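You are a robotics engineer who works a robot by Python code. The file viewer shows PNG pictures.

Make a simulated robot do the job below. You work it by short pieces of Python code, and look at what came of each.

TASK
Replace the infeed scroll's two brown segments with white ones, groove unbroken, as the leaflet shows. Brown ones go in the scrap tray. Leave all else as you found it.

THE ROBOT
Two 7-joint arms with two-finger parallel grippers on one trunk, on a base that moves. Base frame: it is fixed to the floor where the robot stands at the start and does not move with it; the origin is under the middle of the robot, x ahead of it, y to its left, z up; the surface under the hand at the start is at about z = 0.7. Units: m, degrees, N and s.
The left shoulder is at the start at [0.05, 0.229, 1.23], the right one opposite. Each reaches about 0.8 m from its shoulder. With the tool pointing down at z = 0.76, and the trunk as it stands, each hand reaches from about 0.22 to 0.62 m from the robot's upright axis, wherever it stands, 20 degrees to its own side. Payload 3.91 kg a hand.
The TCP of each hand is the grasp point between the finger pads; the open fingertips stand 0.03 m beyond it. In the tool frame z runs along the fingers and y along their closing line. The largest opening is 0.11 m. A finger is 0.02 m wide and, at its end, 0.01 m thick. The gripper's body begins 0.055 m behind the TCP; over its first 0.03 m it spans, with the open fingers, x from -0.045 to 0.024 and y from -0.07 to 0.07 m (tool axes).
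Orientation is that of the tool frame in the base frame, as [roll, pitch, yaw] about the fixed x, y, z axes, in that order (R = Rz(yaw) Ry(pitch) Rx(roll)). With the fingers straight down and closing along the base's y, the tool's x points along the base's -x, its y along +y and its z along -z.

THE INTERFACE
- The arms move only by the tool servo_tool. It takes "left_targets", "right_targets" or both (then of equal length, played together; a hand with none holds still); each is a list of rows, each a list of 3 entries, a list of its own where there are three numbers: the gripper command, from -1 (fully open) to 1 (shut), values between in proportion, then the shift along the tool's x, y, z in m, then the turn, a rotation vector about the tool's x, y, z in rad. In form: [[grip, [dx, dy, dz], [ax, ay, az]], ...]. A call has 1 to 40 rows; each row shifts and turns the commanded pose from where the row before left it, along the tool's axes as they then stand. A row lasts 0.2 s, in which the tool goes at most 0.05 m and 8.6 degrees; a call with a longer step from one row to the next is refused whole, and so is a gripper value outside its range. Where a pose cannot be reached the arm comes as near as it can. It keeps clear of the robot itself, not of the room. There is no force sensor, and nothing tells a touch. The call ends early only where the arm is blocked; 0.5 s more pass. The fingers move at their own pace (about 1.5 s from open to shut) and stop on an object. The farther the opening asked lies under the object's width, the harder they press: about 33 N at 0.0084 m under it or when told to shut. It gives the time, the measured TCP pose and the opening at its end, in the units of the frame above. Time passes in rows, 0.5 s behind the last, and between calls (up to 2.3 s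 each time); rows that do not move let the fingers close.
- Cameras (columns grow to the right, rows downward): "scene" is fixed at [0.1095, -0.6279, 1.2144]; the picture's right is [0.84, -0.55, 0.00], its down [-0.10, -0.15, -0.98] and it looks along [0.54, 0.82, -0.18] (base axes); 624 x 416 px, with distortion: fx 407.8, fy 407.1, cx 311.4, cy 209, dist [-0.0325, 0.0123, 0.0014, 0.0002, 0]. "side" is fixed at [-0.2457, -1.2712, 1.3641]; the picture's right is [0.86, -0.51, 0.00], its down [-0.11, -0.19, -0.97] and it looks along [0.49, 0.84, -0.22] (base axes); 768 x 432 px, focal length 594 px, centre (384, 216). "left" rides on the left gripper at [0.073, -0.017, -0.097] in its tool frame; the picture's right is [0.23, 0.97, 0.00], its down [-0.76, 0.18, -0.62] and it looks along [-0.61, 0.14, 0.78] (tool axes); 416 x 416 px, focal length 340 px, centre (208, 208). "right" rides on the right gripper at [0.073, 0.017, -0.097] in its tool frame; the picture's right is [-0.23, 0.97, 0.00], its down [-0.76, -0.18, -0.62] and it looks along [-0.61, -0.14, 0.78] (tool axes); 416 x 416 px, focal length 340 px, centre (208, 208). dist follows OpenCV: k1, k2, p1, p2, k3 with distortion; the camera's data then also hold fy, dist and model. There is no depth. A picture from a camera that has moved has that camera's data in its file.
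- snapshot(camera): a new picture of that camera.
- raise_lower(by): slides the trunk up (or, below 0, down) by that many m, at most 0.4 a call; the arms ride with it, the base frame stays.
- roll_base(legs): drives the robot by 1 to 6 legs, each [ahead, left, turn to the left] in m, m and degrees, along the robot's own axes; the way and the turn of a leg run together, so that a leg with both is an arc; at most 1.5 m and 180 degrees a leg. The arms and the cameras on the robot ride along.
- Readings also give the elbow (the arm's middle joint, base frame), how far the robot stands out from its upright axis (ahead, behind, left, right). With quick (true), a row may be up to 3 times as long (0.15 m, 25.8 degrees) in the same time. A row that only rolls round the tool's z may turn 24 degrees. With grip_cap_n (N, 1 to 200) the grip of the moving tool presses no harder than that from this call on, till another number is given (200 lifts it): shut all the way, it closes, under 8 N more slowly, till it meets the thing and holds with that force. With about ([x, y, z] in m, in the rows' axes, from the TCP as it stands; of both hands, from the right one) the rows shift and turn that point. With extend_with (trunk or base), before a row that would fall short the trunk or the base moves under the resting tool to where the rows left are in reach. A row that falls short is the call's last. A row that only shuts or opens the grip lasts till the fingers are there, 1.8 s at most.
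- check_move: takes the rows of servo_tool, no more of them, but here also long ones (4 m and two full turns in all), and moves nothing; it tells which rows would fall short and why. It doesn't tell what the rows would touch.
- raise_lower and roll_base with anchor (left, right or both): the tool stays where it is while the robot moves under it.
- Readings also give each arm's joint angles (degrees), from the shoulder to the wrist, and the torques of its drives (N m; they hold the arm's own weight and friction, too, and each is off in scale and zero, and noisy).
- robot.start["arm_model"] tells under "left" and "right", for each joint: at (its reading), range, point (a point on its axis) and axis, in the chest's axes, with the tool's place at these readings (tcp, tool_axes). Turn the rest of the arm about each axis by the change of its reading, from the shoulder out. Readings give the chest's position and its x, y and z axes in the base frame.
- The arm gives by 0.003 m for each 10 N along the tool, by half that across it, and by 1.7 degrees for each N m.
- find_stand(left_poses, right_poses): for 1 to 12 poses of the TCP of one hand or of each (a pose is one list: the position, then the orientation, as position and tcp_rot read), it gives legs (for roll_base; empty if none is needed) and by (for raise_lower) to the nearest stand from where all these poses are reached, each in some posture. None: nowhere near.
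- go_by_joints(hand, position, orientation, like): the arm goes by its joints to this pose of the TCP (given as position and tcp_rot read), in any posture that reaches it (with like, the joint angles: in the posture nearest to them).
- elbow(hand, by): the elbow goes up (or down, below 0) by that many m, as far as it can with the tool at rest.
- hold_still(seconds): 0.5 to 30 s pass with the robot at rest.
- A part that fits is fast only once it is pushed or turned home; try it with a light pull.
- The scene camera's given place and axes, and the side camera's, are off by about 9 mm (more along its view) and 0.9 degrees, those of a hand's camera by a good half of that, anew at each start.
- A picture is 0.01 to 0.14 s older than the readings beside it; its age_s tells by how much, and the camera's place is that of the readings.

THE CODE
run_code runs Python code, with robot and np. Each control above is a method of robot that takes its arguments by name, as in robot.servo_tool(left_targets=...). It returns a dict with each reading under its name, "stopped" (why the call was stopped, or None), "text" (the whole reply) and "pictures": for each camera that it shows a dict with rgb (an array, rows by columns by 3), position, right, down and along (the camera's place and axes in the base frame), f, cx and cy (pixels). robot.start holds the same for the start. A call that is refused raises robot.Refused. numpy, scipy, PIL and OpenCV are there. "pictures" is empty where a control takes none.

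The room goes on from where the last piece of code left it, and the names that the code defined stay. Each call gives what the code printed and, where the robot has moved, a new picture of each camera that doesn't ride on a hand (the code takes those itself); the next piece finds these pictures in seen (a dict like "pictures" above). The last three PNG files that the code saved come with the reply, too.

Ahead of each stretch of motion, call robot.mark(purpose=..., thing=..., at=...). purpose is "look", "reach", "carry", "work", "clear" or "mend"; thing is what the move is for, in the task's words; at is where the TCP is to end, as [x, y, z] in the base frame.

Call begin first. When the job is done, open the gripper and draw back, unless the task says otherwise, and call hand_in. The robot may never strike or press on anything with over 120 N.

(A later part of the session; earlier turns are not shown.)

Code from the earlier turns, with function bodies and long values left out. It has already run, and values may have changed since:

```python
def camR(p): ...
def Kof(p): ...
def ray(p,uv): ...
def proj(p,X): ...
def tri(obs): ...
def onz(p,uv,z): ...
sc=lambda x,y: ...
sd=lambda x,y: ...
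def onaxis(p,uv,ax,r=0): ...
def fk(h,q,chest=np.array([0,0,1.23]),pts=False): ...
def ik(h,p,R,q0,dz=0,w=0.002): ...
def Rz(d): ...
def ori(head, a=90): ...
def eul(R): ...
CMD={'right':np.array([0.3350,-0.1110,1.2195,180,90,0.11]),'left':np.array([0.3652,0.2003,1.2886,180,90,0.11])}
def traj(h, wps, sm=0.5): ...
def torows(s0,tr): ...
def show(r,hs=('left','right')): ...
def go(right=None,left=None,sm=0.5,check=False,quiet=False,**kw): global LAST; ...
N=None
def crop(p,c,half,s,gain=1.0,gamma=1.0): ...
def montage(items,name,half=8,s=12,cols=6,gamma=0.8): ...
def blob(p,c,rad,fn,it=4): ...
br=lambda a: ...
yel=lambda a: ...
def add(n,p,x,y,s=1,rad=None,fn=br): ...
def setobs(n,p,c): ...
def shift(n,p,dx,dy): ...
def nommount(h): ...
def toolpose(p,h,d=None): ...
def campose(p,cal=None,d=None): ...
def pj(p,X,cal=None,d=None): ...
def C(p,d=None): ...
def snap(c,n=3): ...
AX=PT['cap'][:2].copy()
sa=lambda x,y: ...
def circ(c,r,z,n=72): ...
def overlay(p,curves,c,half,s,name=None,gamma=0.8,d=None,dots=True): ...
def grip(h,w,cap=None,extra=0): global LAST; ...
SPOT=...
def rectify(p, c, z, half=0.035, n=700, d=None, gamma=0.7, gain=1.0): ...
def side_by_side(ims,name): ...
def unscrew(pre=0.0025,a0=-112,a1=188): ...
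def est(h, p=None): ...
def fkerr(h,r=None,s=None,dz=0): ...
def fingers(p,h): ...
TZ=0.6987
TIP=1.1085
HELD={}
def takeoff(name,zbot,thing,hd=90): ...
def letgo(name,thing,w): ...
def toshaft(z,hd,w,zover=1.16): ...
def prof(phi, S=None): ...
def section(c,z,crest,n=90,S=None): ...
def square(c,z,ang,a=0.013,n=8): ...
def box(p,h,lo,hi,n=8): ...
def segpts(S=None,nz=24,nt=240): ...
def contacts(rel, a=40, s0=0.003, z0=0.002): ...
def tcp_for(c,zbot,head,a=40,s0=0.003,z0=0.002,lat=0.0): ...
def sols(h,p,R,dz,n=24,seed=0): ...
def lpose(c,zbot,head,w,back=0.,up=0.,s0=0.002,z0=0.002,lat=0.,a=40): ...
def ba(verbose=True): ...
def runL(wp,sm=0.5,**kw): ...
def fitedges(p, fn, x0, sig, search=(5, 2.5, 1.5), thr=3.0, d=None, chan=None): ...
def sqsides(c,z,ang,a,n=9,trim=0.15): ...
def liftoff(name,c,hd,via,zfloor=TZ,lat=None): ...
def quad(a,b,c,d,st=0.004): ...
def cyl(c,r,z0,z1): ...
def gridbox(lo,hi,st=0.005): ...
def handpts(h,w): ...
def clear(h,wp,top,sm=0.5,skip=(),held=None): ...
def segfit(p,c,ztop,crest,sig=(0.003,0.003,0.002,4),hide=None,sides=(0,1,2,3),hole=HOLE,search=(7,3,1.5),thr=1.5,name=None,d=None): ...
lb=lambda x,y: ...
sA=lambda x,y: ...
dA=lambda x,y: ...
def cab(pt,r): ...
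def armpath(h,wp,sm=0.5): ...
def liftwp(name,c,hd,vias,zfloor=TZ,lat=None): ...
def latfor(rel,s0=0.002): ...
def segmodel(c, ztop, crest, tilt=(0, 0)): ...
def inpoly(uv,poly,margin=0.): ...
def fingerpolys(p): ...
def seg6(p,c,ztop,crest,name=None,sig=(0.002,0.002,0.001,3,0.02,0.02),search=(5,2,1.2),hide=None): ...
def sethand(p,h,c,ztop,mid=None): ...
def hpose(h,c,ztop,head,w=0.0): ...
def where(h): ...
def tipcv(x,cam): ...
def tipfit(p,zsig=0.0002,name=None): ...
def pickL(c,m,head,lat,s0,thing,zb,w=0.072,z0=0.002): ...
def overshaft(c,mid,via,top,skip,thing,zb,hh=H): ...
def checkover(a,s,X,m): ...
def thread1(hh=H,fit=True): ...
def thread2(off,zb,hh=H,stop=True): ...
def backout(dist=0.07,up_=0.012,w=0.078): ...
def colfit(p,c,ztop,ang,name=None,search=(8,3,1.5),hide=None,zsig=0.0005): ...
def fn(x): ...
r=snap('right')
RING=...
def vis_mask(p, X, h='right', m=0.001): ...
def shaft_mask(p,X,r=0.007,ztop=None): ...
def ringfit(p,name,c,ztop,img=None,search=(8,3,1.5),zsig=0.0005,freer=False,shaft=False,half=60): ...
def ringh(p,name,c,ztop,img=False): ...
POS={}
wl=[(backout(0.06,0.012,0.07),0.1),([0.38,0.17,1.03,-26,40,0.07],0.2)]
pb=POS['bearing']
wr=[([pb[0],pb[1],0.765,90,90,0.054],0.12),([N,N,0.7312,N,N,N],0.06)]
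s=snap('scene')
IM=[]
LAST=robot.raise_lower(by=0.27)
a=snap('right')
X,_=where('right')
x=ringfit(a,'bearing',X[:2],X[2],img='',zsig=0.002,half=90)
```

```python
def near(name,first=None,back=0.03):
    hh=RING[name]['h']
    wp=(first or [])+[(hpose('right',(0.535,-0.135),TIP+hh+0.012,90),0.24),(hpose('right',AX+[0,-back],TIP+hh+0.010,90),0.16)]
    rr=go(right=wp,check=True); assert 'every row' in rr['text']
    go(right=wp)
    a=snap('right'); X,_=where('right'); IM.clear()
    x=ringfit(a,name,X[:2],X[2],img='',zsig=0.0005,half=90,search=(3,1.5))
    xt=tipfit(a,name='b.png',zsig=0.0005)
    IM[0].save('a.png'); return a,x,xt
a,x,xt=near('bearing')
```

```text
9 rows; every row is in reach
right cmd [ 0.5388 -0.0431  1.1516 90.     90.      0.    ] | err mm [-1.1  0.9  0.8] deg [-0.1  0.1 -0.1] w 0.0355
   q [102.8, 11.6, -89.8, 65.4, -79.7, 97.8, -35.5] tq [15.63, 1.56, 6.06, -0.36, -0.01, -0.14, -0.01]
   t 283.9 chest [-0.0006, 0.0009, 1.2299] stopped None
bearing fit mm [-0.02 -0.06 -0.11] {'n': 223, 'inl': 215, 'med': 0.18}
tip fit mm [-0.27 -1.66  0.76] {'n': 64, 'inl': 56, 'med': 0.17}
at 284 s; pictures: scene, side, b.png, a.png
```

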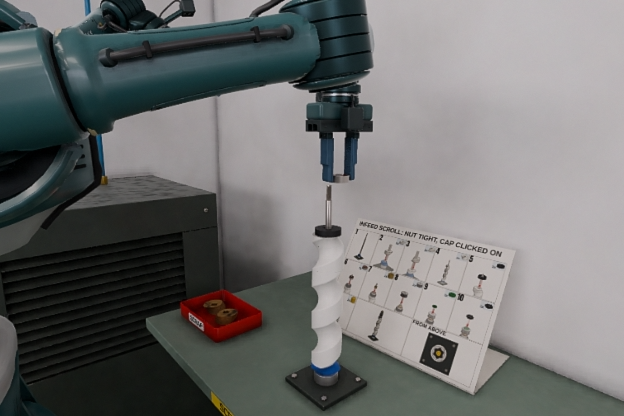

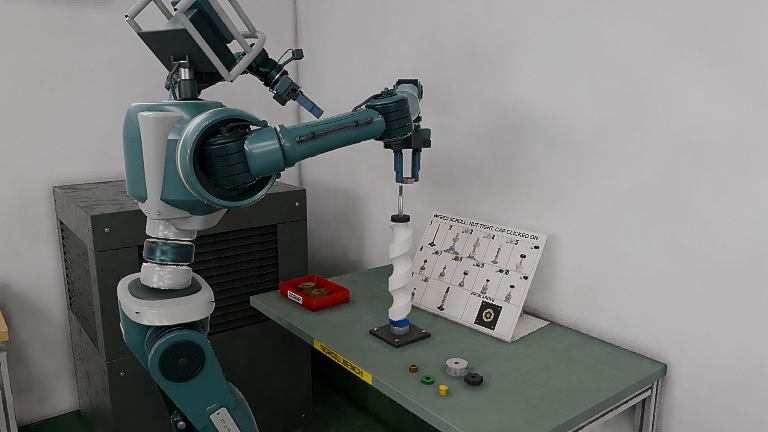

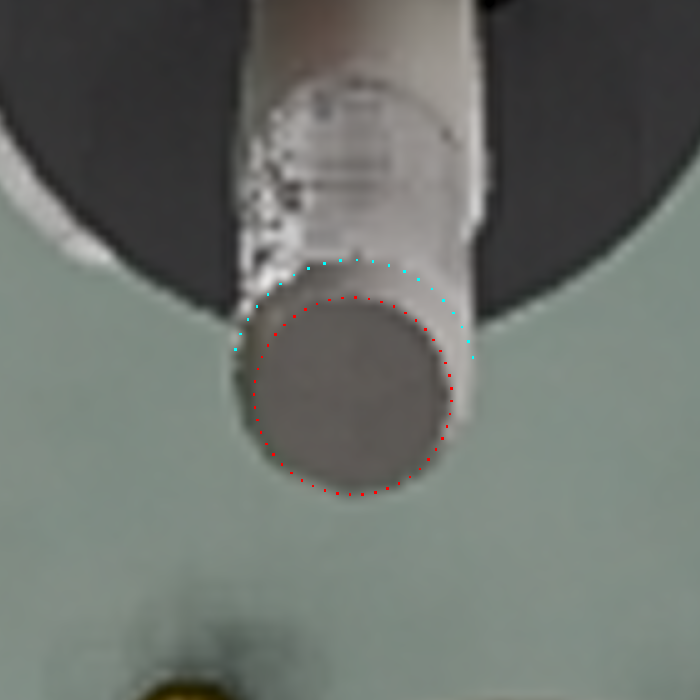

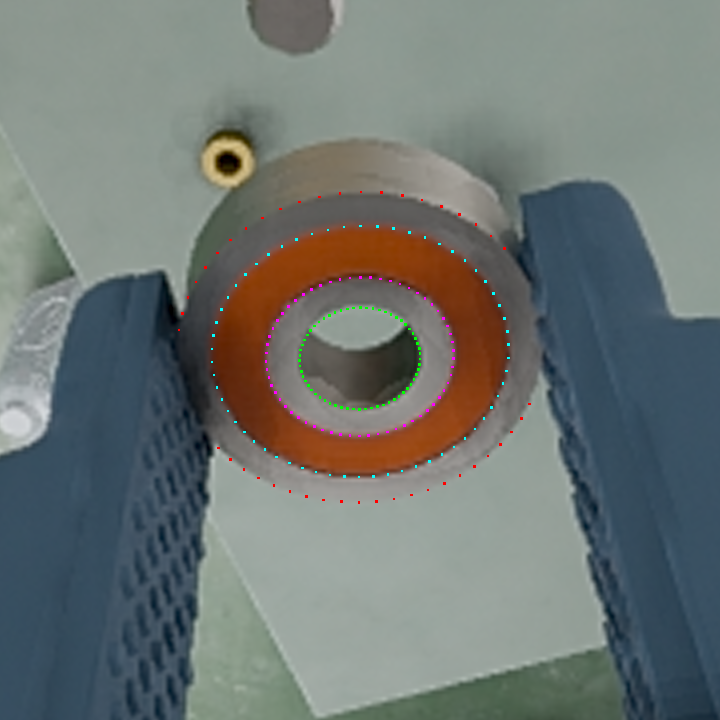

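```python
def measure(name,search=(3,1.5)):
    a=snap('right'); X,_=where('right'); IM.clear()
    x=ringfit(a,name,X[:2],X[2],img='',zsig=0.0005,half=90,search=search,shaft=True)
    xt=tipfit(a,name='b.png',zsig=0.0005); s=snap('scene')
    side_by_side([IM[0],crop(s,(329,205),36,10)],'a.png')
    off=X[:2]+x[:2]-AX-xt[:2]; print('ring - shaft mm',np.round(off*1e3,2),'ring top',round(X[2]+x[2]-xt[2],4)); return a,off,x,xt
def onthread(name,off,zb=1.083):
    hh=RING[name]['h']; CMD['right'][:2]+=off
    go(right=[(hpose('right',AX,TIP+hh+0.008,90),0.06),(hpose('right',AX,TIP+hh+0.004,90),0.02),(hpose('right',AX,zb+hh,90),0.03)],sm=0.3)
    return measure(name)
a,off,x,xt=onthread('bearing',x[:2]-xt[:2])
```

```text
right cmd [ 0.5388 -0.0131  1.1161 90.     90.      0.    ] | err mm [-0.8 -1.8  0.1] deg [-0.   0.  -0.1] w 0.0355
   q [100.6, 7.8, -92.7, 63.7, -80.0, 93.6, -34.0] tq [15.94, 0.9, 5.89, -1.04, -0.04, -0.11, 0.0]
   t 286.2 chest [-0.0006, 0.0008, 1.2296] stopped None
bearing fit mm [-0.01 -0.19 -0.33] {'n': 133, 'inl': 128, 'med': 0.12}
tip fit mm [-0.06  1.68  1.11] {'n': 64, 'inl': 52, 'med': 0.17}
ring - shaft mm [ 0.05 -1.87] ring top 1.0936
at 286 s; pictures: scene, side, b.png, a.png
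```

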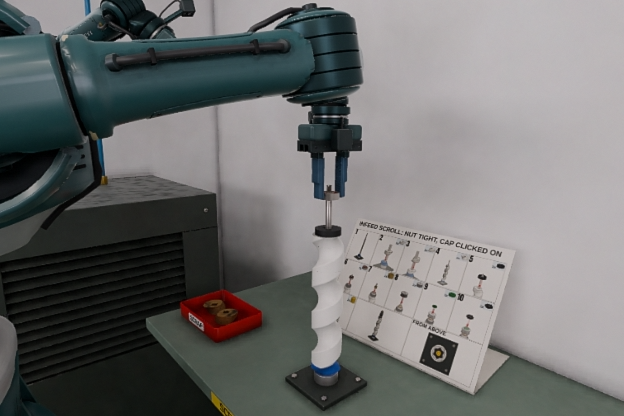

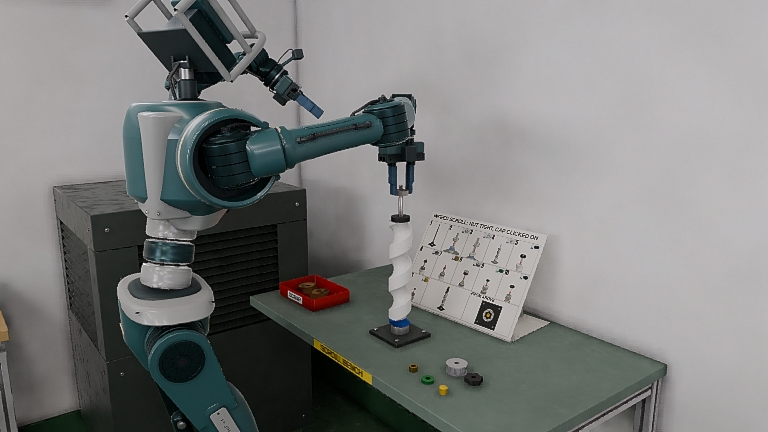

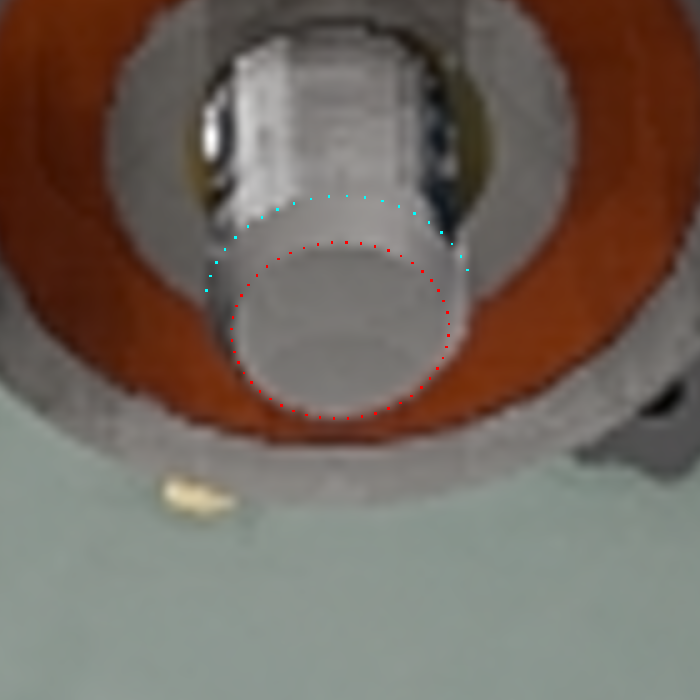

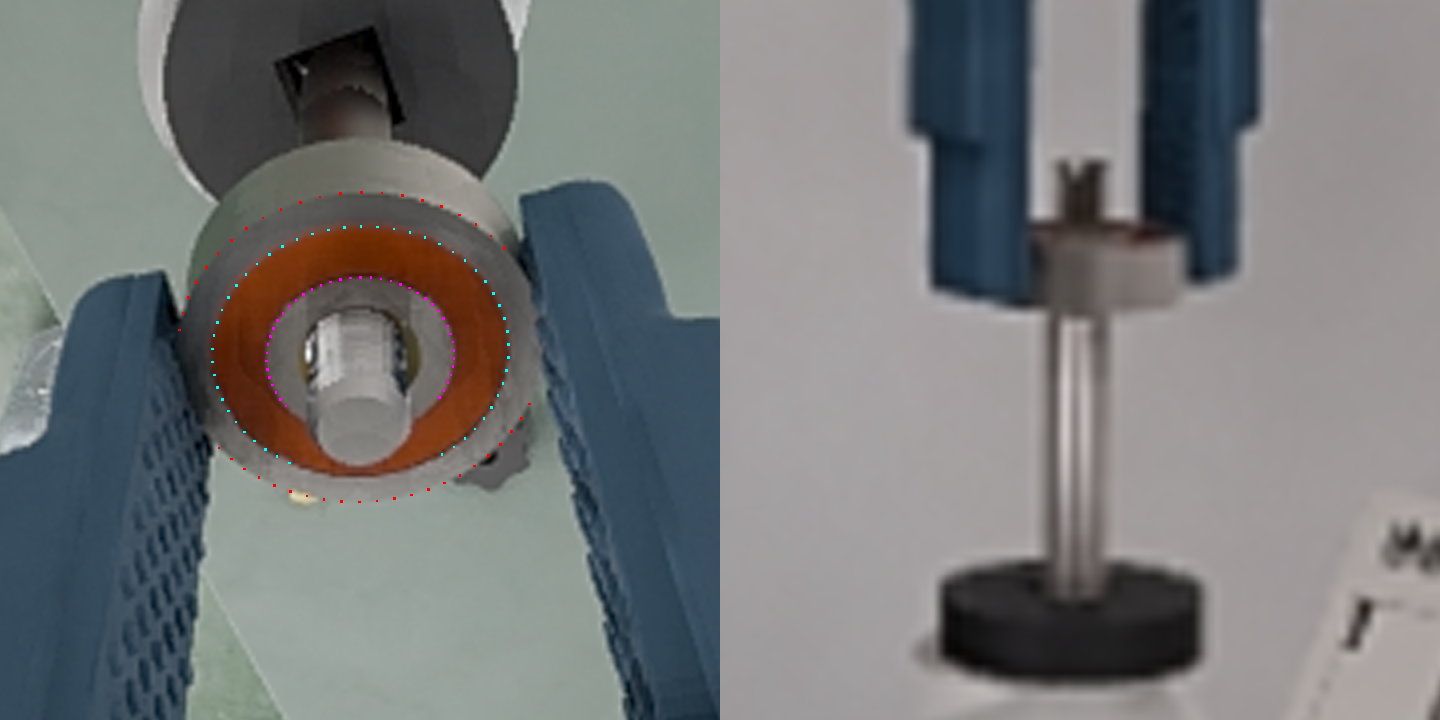

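```python
CMD['right'][:2]+=[0.0002,-0.00075]
go(right=[(hpose('right',AX,1.082+0.012,90),0.004),(hpose('right',AX,1.074+0.012,90),0.012)],sm=0.3)
a,off,x,xt=measure('bearing')
```

```text
right cmd [ 0.5388 -0.0131  1.1071 90.     90.      0.    ] | err mm [-1.4  0.2  0.3] deg [-0.1  0.  -0.1] w 0.0355
   q [99.8, 7.8, -93.0, 64.1, -80.6, 92.8, -33.7] tq [15.71, 1.62, 5.91, -0.53, 0.0, -0.14, -0.03]
   t 287.8 chest [-0.0005, 0.0008, 1.2296] stopped None
bearing fit mm [ 0.01 -0.07 -0.07] {'n': 124, 'inl': 120, 'med': 0.11}
tip fit mm [-0.1  -0.61 -0.78] {'n': 61, 'inl': 53, 'med': 0.16}
ring - shaft mm [0.11 0.53] ring top 1.0867
at 288 s; pictures: scene, side, b.png, a.png
```

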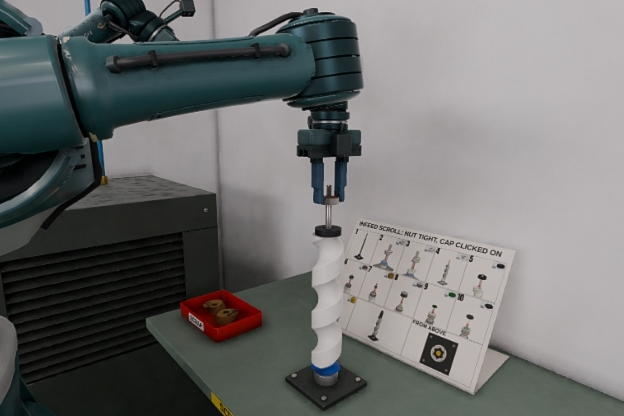

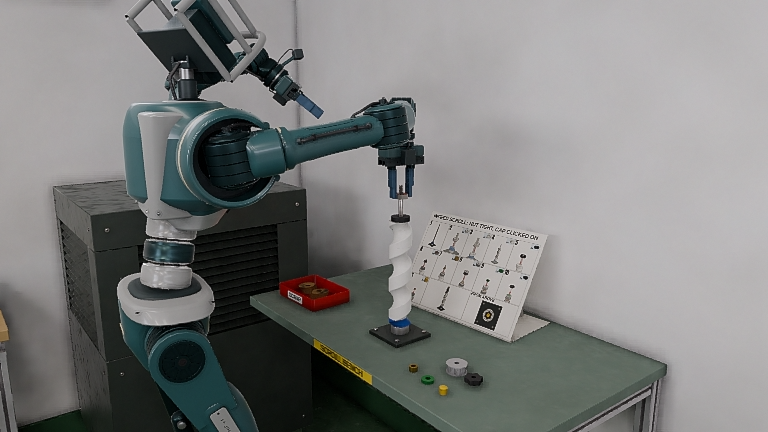

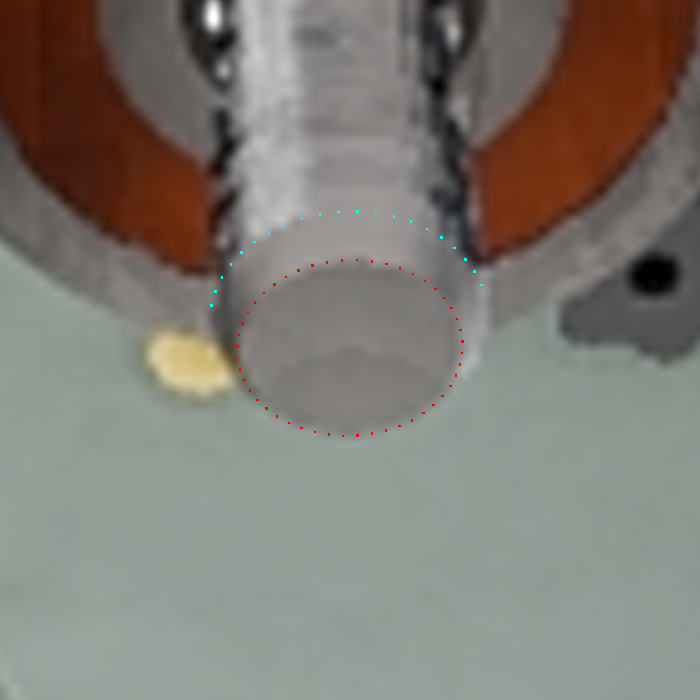

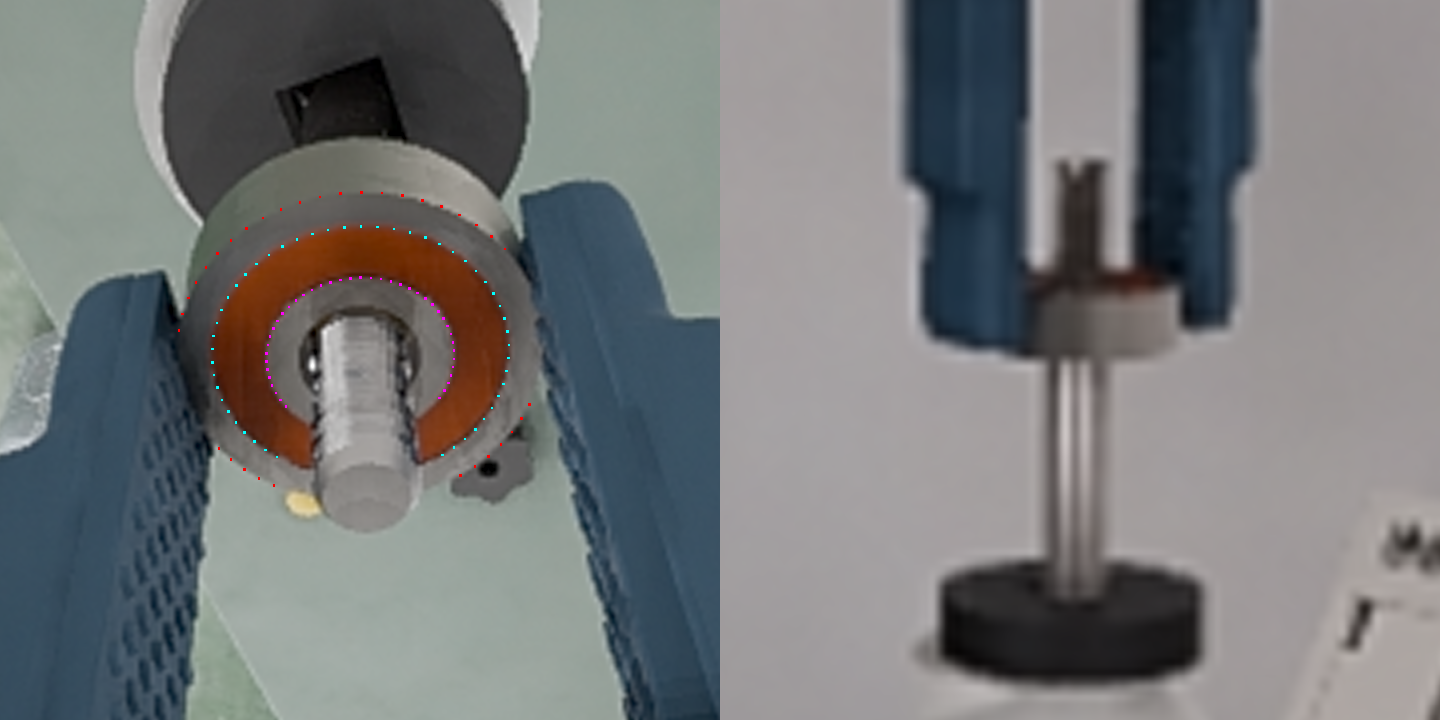

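```python
go(right=[(hpose('right',AX,1.046,90),0.045),(hpose('right',AX,1.0401,90),0.015)],sm=0.3)
a=snap('right'); X,_=where('right'); IM.clear()
x=ringfit(a,'bearing',X[:2],X[2],img='',zsig=0.0005,half=90,search=(3,1.5),shaft=True); s=snap('scene')
side_by_side([IM[0],crop(HELD['bearing']['on'],pj(a,X)[0],90,4,gamma=0.7)],'a.png')
crop(s,(329,205),40,10).save('b.png')
```

```text
right cmd [ 0.5388 -0.0131  1.0612 90.     90.      0.    ] | err mm [-0.6 -0.4  0.7] deg [-0.   0.  -0.1] w 0.0355
   q [95.6, 8.4, -95.1, 65.8, -83.2, 88.5, -32.9] tq [15.49, 0.95, 5.77, -0.7, -0.01, -0.12, -0.08]
   t 289.8 chest [-0.0006, 0.0008, 1.2296] stopped None
bearing fit mm [0.01 0.02 0.01] {'n': 125, 'inl': 119, 'med': 0.13}
at 290 s; pictures: scene, side, a.png, b.png
```

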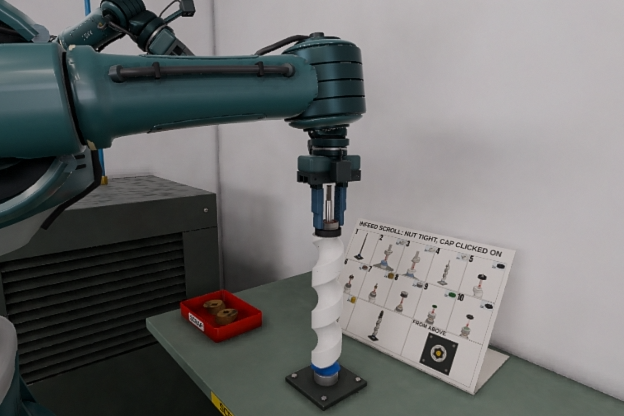

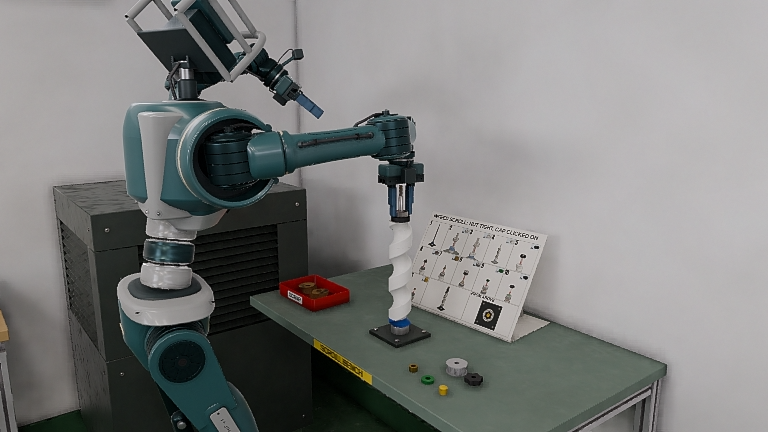

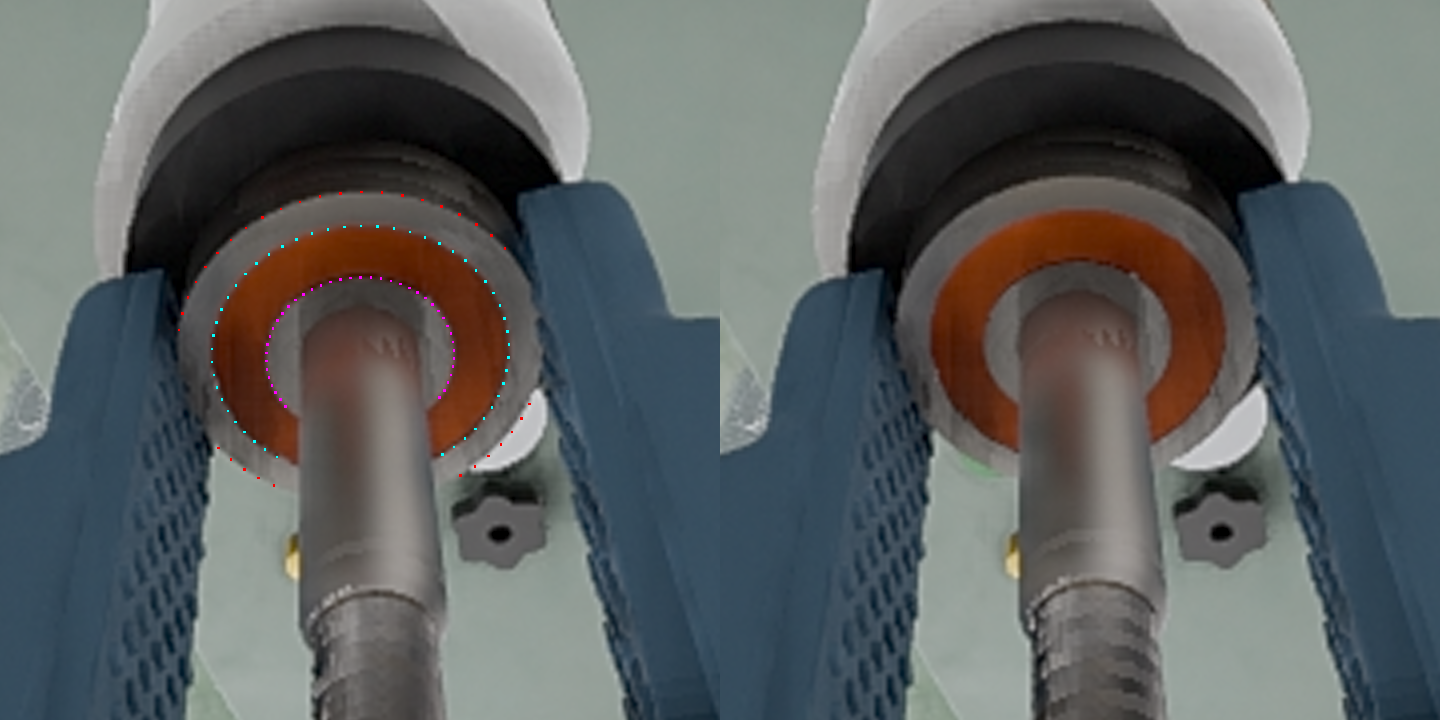

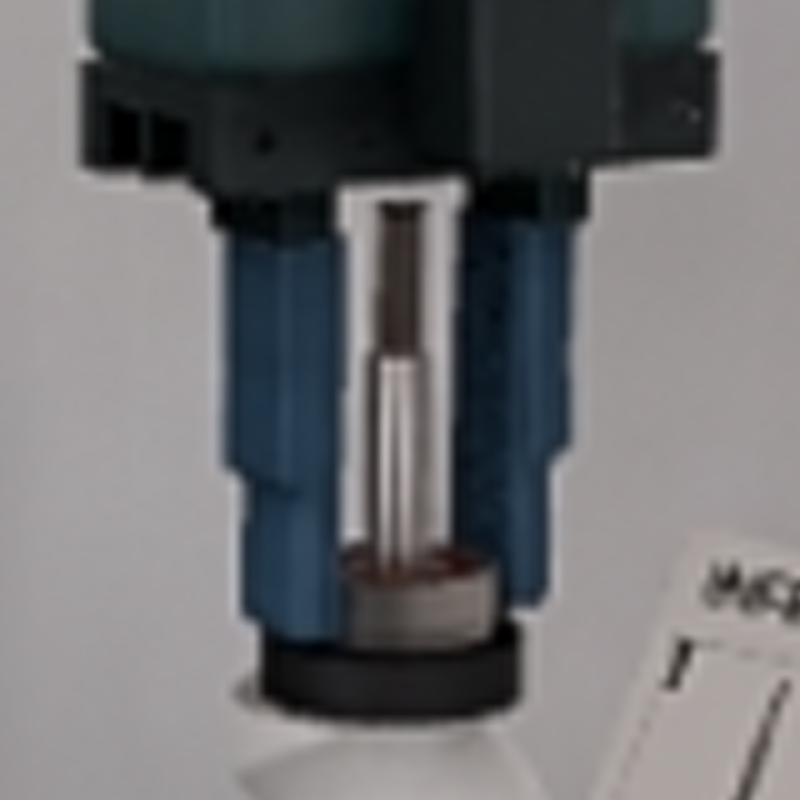

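```python
go(right=[([N,N,CMD['right'][2]-0.0012,N,N,N],0.01)],sm=0.1,quiet=True)
def leave(thing,w):
    robot.mark(purpose='clear',thing=thing,at=[float(AX[0]),float(AX[1]),1.155])
    grip('right',w); return snap('right')
def fetch(thing,c,zt,w,hd=90):
    robot.mark(purpose='reach',thing=thing,at=[float(c[0]),float(c[1]),zt])
    wp=[([N,N,1.162,N,N,N],0.12),([0.5*(c[0]+AX[0]),-0.14,1.145,hd,N,w],0.22),([c[0],c[1],0.80,hd,N,w],0.24),([N,N,zt+0.012,N,N,N],0.13),([N,N,zt,N,N,N],0.04)]
    rr=go(right=wp,check=True); assert 'every row' in rr['text']
    go(right=wp); return snap('right')
def take(name,c):
    grip('right',0.0); hh=RING[name]['h']
    a=snap('right'); x=ringfit(a,name,c,TZ+hh,img='',zsig=0.001,half=90)
    sethand(a,'right',np.array(c)+x[:2],TZ+hh+x[2]); return a
f=leave('bearing',0.052); IM.clear(); ringfit(f,'bearing',AX,1.040,img='',zsig=0.001,half=90,shaft=True)
pb=np.array([0.4602,-0.2005])
a=fetch('brass spacer',pb,0.7312,0.038)
x=ringfit(a,'brass',pb,TZ+0.012,img='',zsig=0.001,half=90)
side_by_side(IM,'a.png')
```

```text
right cmd [ 0.5388 -0.0131  1.06   90.     90.      0.052 ] | err mm [-2.  -0.7  1.9] deg [-0.   0.  -0.1] w 0.0513
   q [95.5, 8.3, -95.1, 65.8, -83.3, 88.4, -32.9] tq [15.53, 1.31, 5.74, -0.52, 0.02, -0.08, -0.04]
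   t 291.2 chest [-0.0006, 0.0008, 1.2296] stopped None
bearing fit mm [-0.03 -0.02 -1.31] {'n': 141, 'inl': 140, 'med': 0.12}
21 rows; every row is in reach
right cmd [ 0.4602 -0.2005  0.7312 90.     90.      0.038 ] | err mm [ 0.6 -0.8  0.8] deg [-0.   0.1  0. ] w 0.0383
   q [63.4, 31.6, -107.4, 73.4, -105.9, 54.6, -39.6] tq [12.12, 1.38, 4.88, 0.9, 0.08, -0.14, -0.04]
   t 295.8 chest [-0.0, 0.0003, 1.2286] stopped None
brass fit mm [ 0.52  0.84 -0.61] {'n': 120, 'inl': 120, 'med': 0.07}
at 296 s; pictures: scene, side, a.png
```

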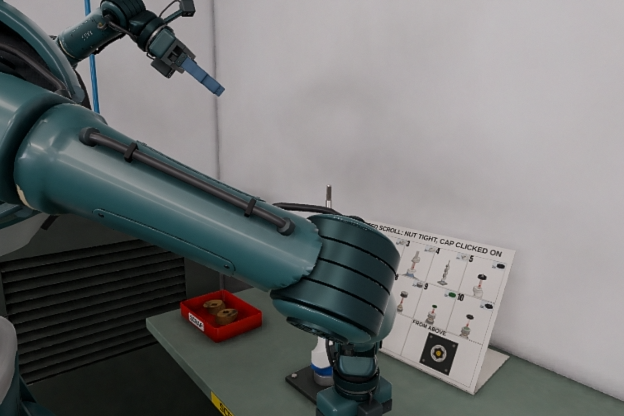

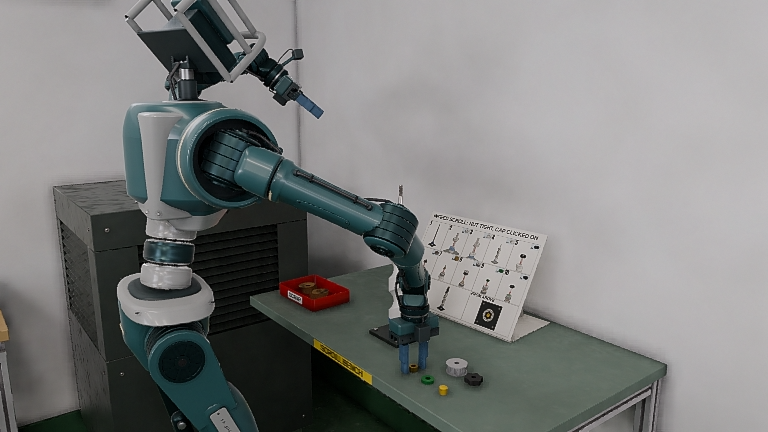

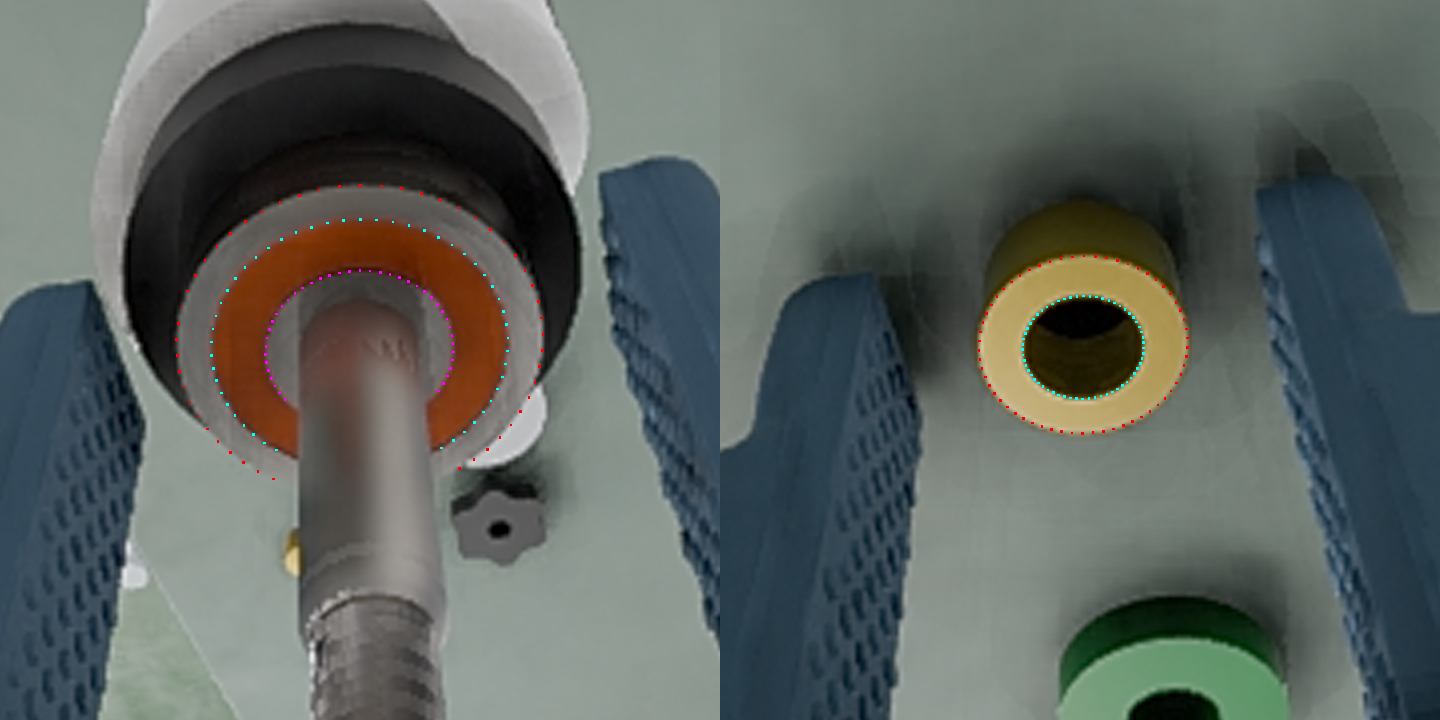

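```python
IM.clear(); a=take('brass',pb)
robot.mark(purpose='carry',thing='brass spacer',at=[float(v) for v in hpose('right',AX,1.052,90)[:3]])
a,x,xt=near('brass',first=[([N,N,0.80,N,N,N],0.14)])
```

```text
right cmd [ 0.4602 -0.2005  0.7312 90.     90.      0.    ] | err mm [ 0.5 -0.8  0.8] deg [-0.   0.1  0. ] w 0.0194
   q [63.4, 31.6, -107.4, 73.4, -105.9, 54.6, -39.6] tq [12.82, 1.69, 4.81, 1.02, 0.04, -0.08, -0.04]
   t 296.6 chest [-0.0, 0.0003, 1.2286] stopped None
brass fit mm [ 0.03  0.65 -0.76] {'n': 95, 'inl': 94, 'med': 0.07}
in hand {'p': array([0.0006, 0.    , 0.0213]), 'rel': None}
16 rows; every row is in reach
right cmd [ 0.5388 -0.0439  1.1518 90.     90.      0.    ] | err mm [0.2 1.2 0.1] deg [ 0.   0.1 -0.1] w 0.0194
   q [102.9, 11.8, -89.9, 65.5, -79.5, 97.7, -35.7] tq [15.66, 1.48, 6.01, -0.58, 0.0, -0.18, 0.01]
   t 300.2 chest [0.0017, 0.0005, 1.2301] stopped None
brass fit mm [0.   0.34 0.37] {'n': 94, 'inl': 85, 'med': 0.29}
tip fit mm [-0.48 -1.21 -0.15] {'n': 61, 'inl': 54, 'med': 0.2}
at 300 s; pictures: scene, side, b.png, a.png
```

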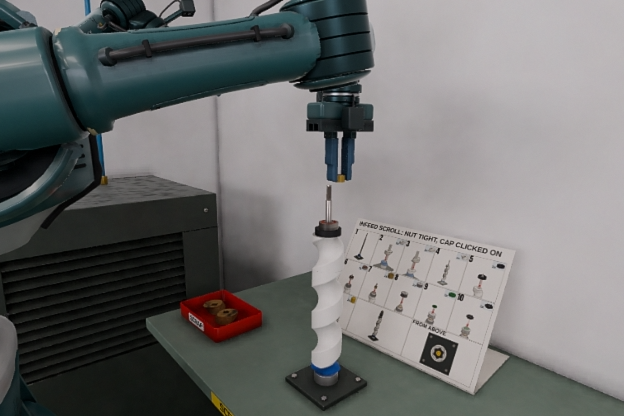

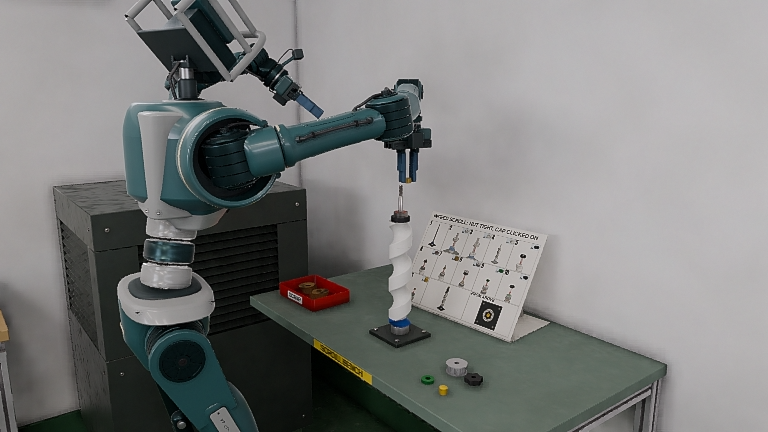

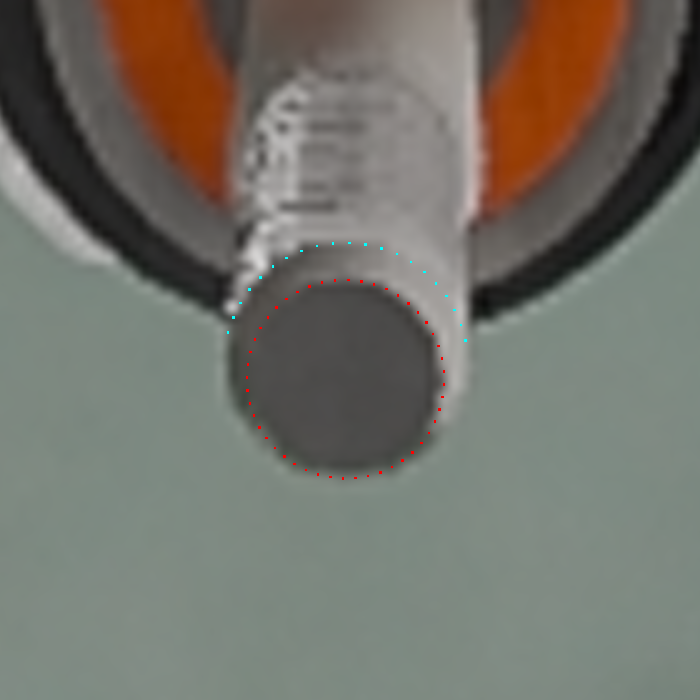

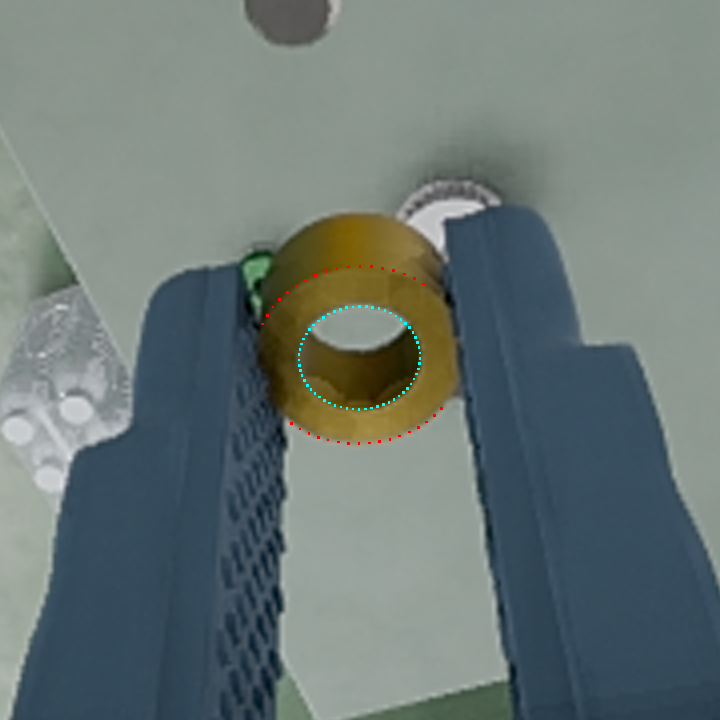

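```python
def at0(p,X,x):
    cam=campose(p)[0]; Y=np.array(X)+x[:3]; return (cam+(Y-cam)*(X[2]-cam[2])/(Y[2]-cam[2]))[:2]-np.array(X[:2])
def measure(name,search=(3,1.5)):
    a=snap('right'); X,_=where('right'); IM.clear()
    x=ringfit(a,name,X[:2],X[2],img='',zsig=0.0005,half=90,search=search,shaft=True)
    xt=tipfit(a,zsig=0.0005); s=snap('scene')
    side_by_side([IM[0],crop(s,(329,205),36,10)],'a.png')
    r0=at0(a,X,x); t0=at0(a,np.r_[AX,TIP],xt); off=X[:2]-AX-t0
    overlay(a,[circ(X[:2],0.0061,X[2],61),circ(AX+t0,0.005,X[2],61)],pj(a,X)[0],30,12,'b.png',gamma=0.7)
    print('ring slip',np.round(r0*1e3,2),'ring - shaft mm',np.round(off*1e3,2)); return a,off,x,xt
a,off,x,xt=onthread('brass',np.array([0.00035,0.0002]))
```

```text
right cmd [ 0.5388 -0.0139  1.1163 90.     90.      0.    ] | err mm [-0.2  0.4  0.5] deg [ 0.   0.1 -0.1] w 0.0194
   q [99.7, 7.8, -91.2, 63.7, -81.3, 94.4, -34.0] tq [15.42, 1.62, 5.44, -0.29, -0.02, -0.2, -0.03]
   t 302.5 chest [0.0017, 0.0005, 1.2301] stopped None
brass fit mm [-0.17 -0.36 -0.59] {'n': 17, 'inl': 15, 'med': 0.18}
tip fit mm [-0.18  0.15 -0.98] {'n': 66, 'inl': 54, 'med': 0.23}
ring slip [-0.11  0.  ] ring - shaft mm [ 0.06 -0.84]
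at 303 s; pictures: scene, side, a.png, b.png
```

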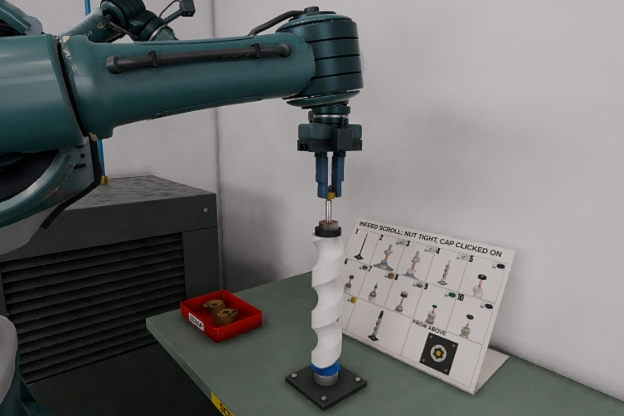

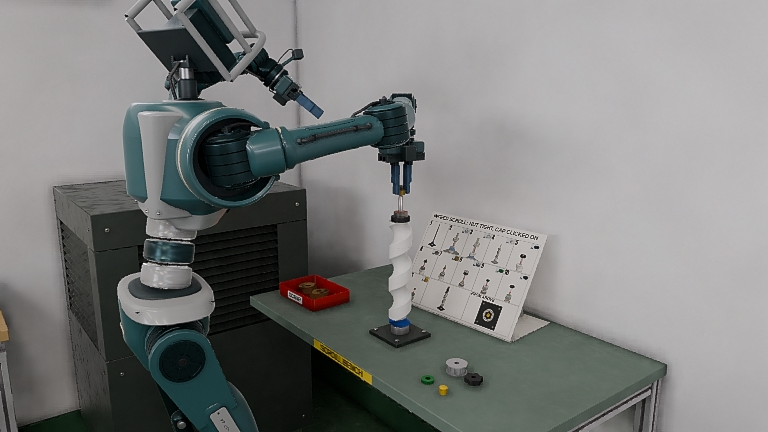

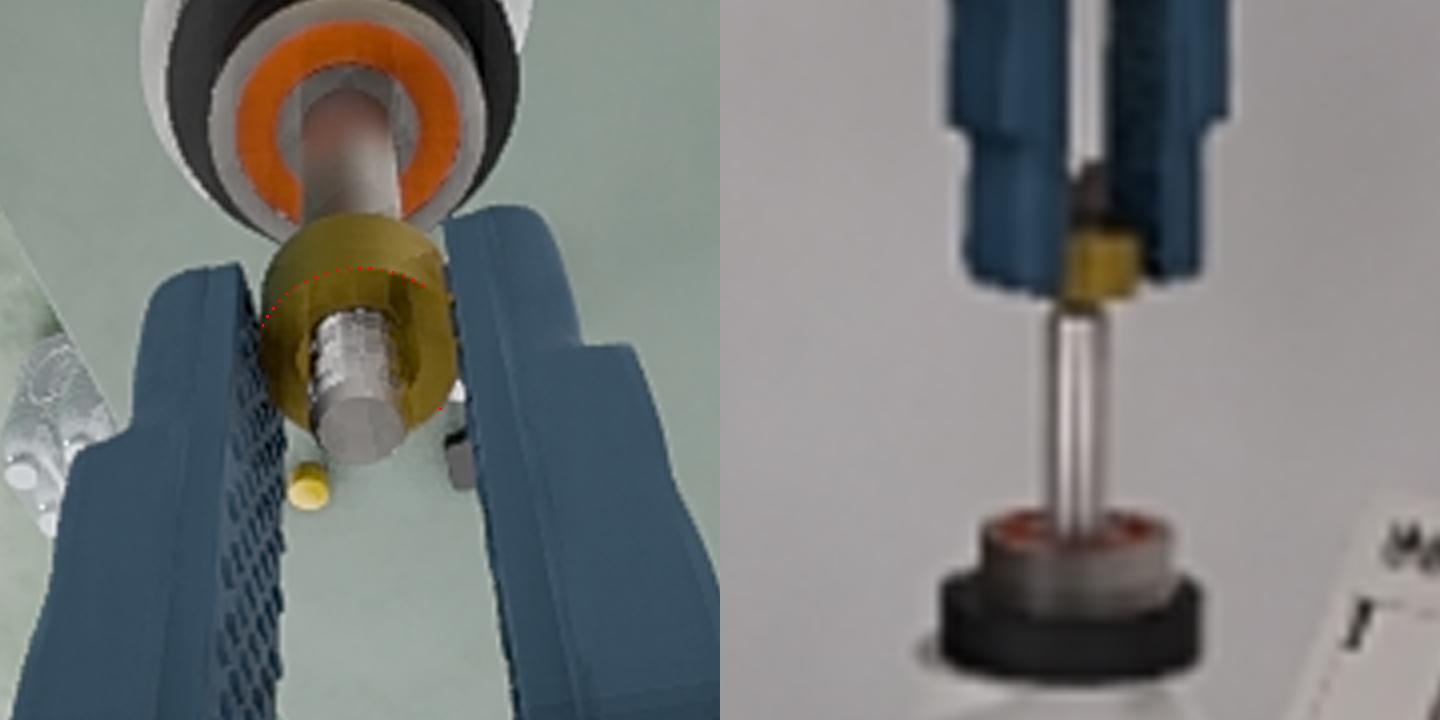

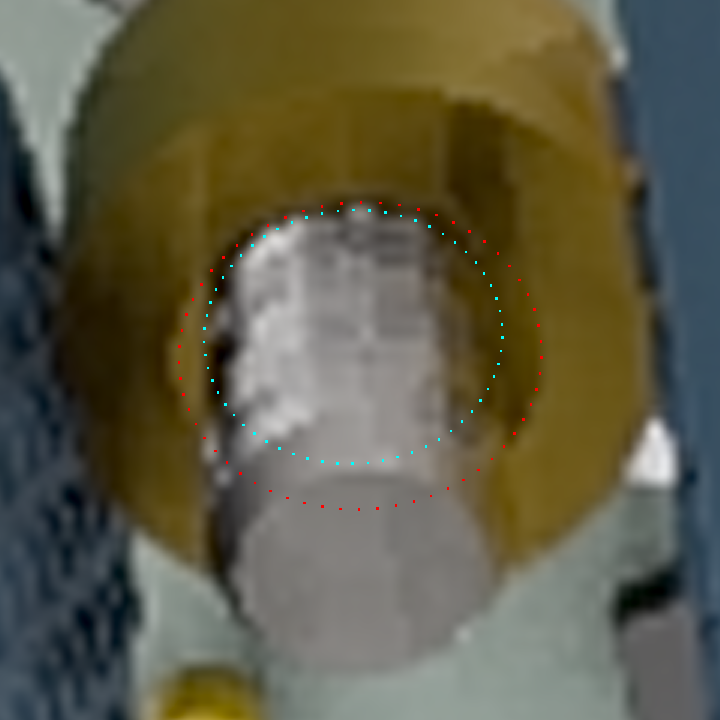

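```python
def overstep(name,off,ztop):
    hh=RING[name]['h']; CMD['right'][:2]+=off
    zs=max(1.074+hh,ztop)
    go(right=[(hpose('right',AX,1.082+hh,90),0.004),(hpose('right',AX,zs,90),0.012)],sm=0.3)
    a,off,x,xt=measure(name); X,_=where('right')
    ez=LAST['right_position'][2]-CMD['right'][2]; slip=np.linalg.norm(at0(a,X,x)); print('ez',ez,'slip',slip)
    if ez>0.002 or slip>0.0006 or abs(off[1])>0.001: print('CHECK'); return False
    if zs>ztop+0.001:
        go(right=[(hpose('right',AX,min(zs-0.0005,ztop+0.006),90),0.045),(hpose('right',AX,ztop,90),0.015)],sm=0.3)
        measure(name)
    return True
overstep('brass',np.array([0.0001,-0.0007]),1.0508)
```

```text
right cmd [ 0.5388 -0.0139  1.1073 90.     90.      0.    ] | err mm [-0.3 -0.5  0.8] deg [ 0.1  0.1 -0.1] w 0.0194
   q [98.9, 8.0, -91.6, 64.1, -81.8, 93.5, -33.7] tq [15.29, 1.11, 5.69, -0.51, 0.01, -0.13, -0.03]
   t 304.2 chest [0.0017, 0.0005, 1.2301] stopped None
brass fit mm [-0.17 -0.45 -0.74] {'n': 17, 'inl': 17, 'med': 0.14}
tip fit mm [-0.33 -0.1  -0.51] {'n': 67, 'inl': 59, 'med': 0.18}
ring slip [-0.09  0.02] ring - shaft mm [ 0.26 -0.3 ]
ez 0.0008354833301758013 slip 9.18772174680967e-05
right cmd [ 0.5388 -0.0139  1.0721 90.     90.      0.    ] | err mm [-0.3 -0.7  0.7] deg [0.1 0.1 0. ] w 0.0194
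   q [95.8, 8.4, -93.1, 65.6, -83.8, 90.3, -33.1] tq [15.41, 1.25, 5.81, -0.2, -0.04, -0.2, -0.05]
   t 305.8 chest [0.0017, 0.0005, 1.2301] stopped None
brass fit mm [-0.23  0.15  0.43] {'n': 18, 'inl': 17, 'med': 0.18}
tip fit mm [0.54 1.41 0.4 ] {'n': 51, 'inl': 40, 'med': 0.32}
ring slip [-0.28 -0.12] ring - shaft mm [-0.46 -0.91]
at 306 s; pictures: scene, side, a.png, b.png
```

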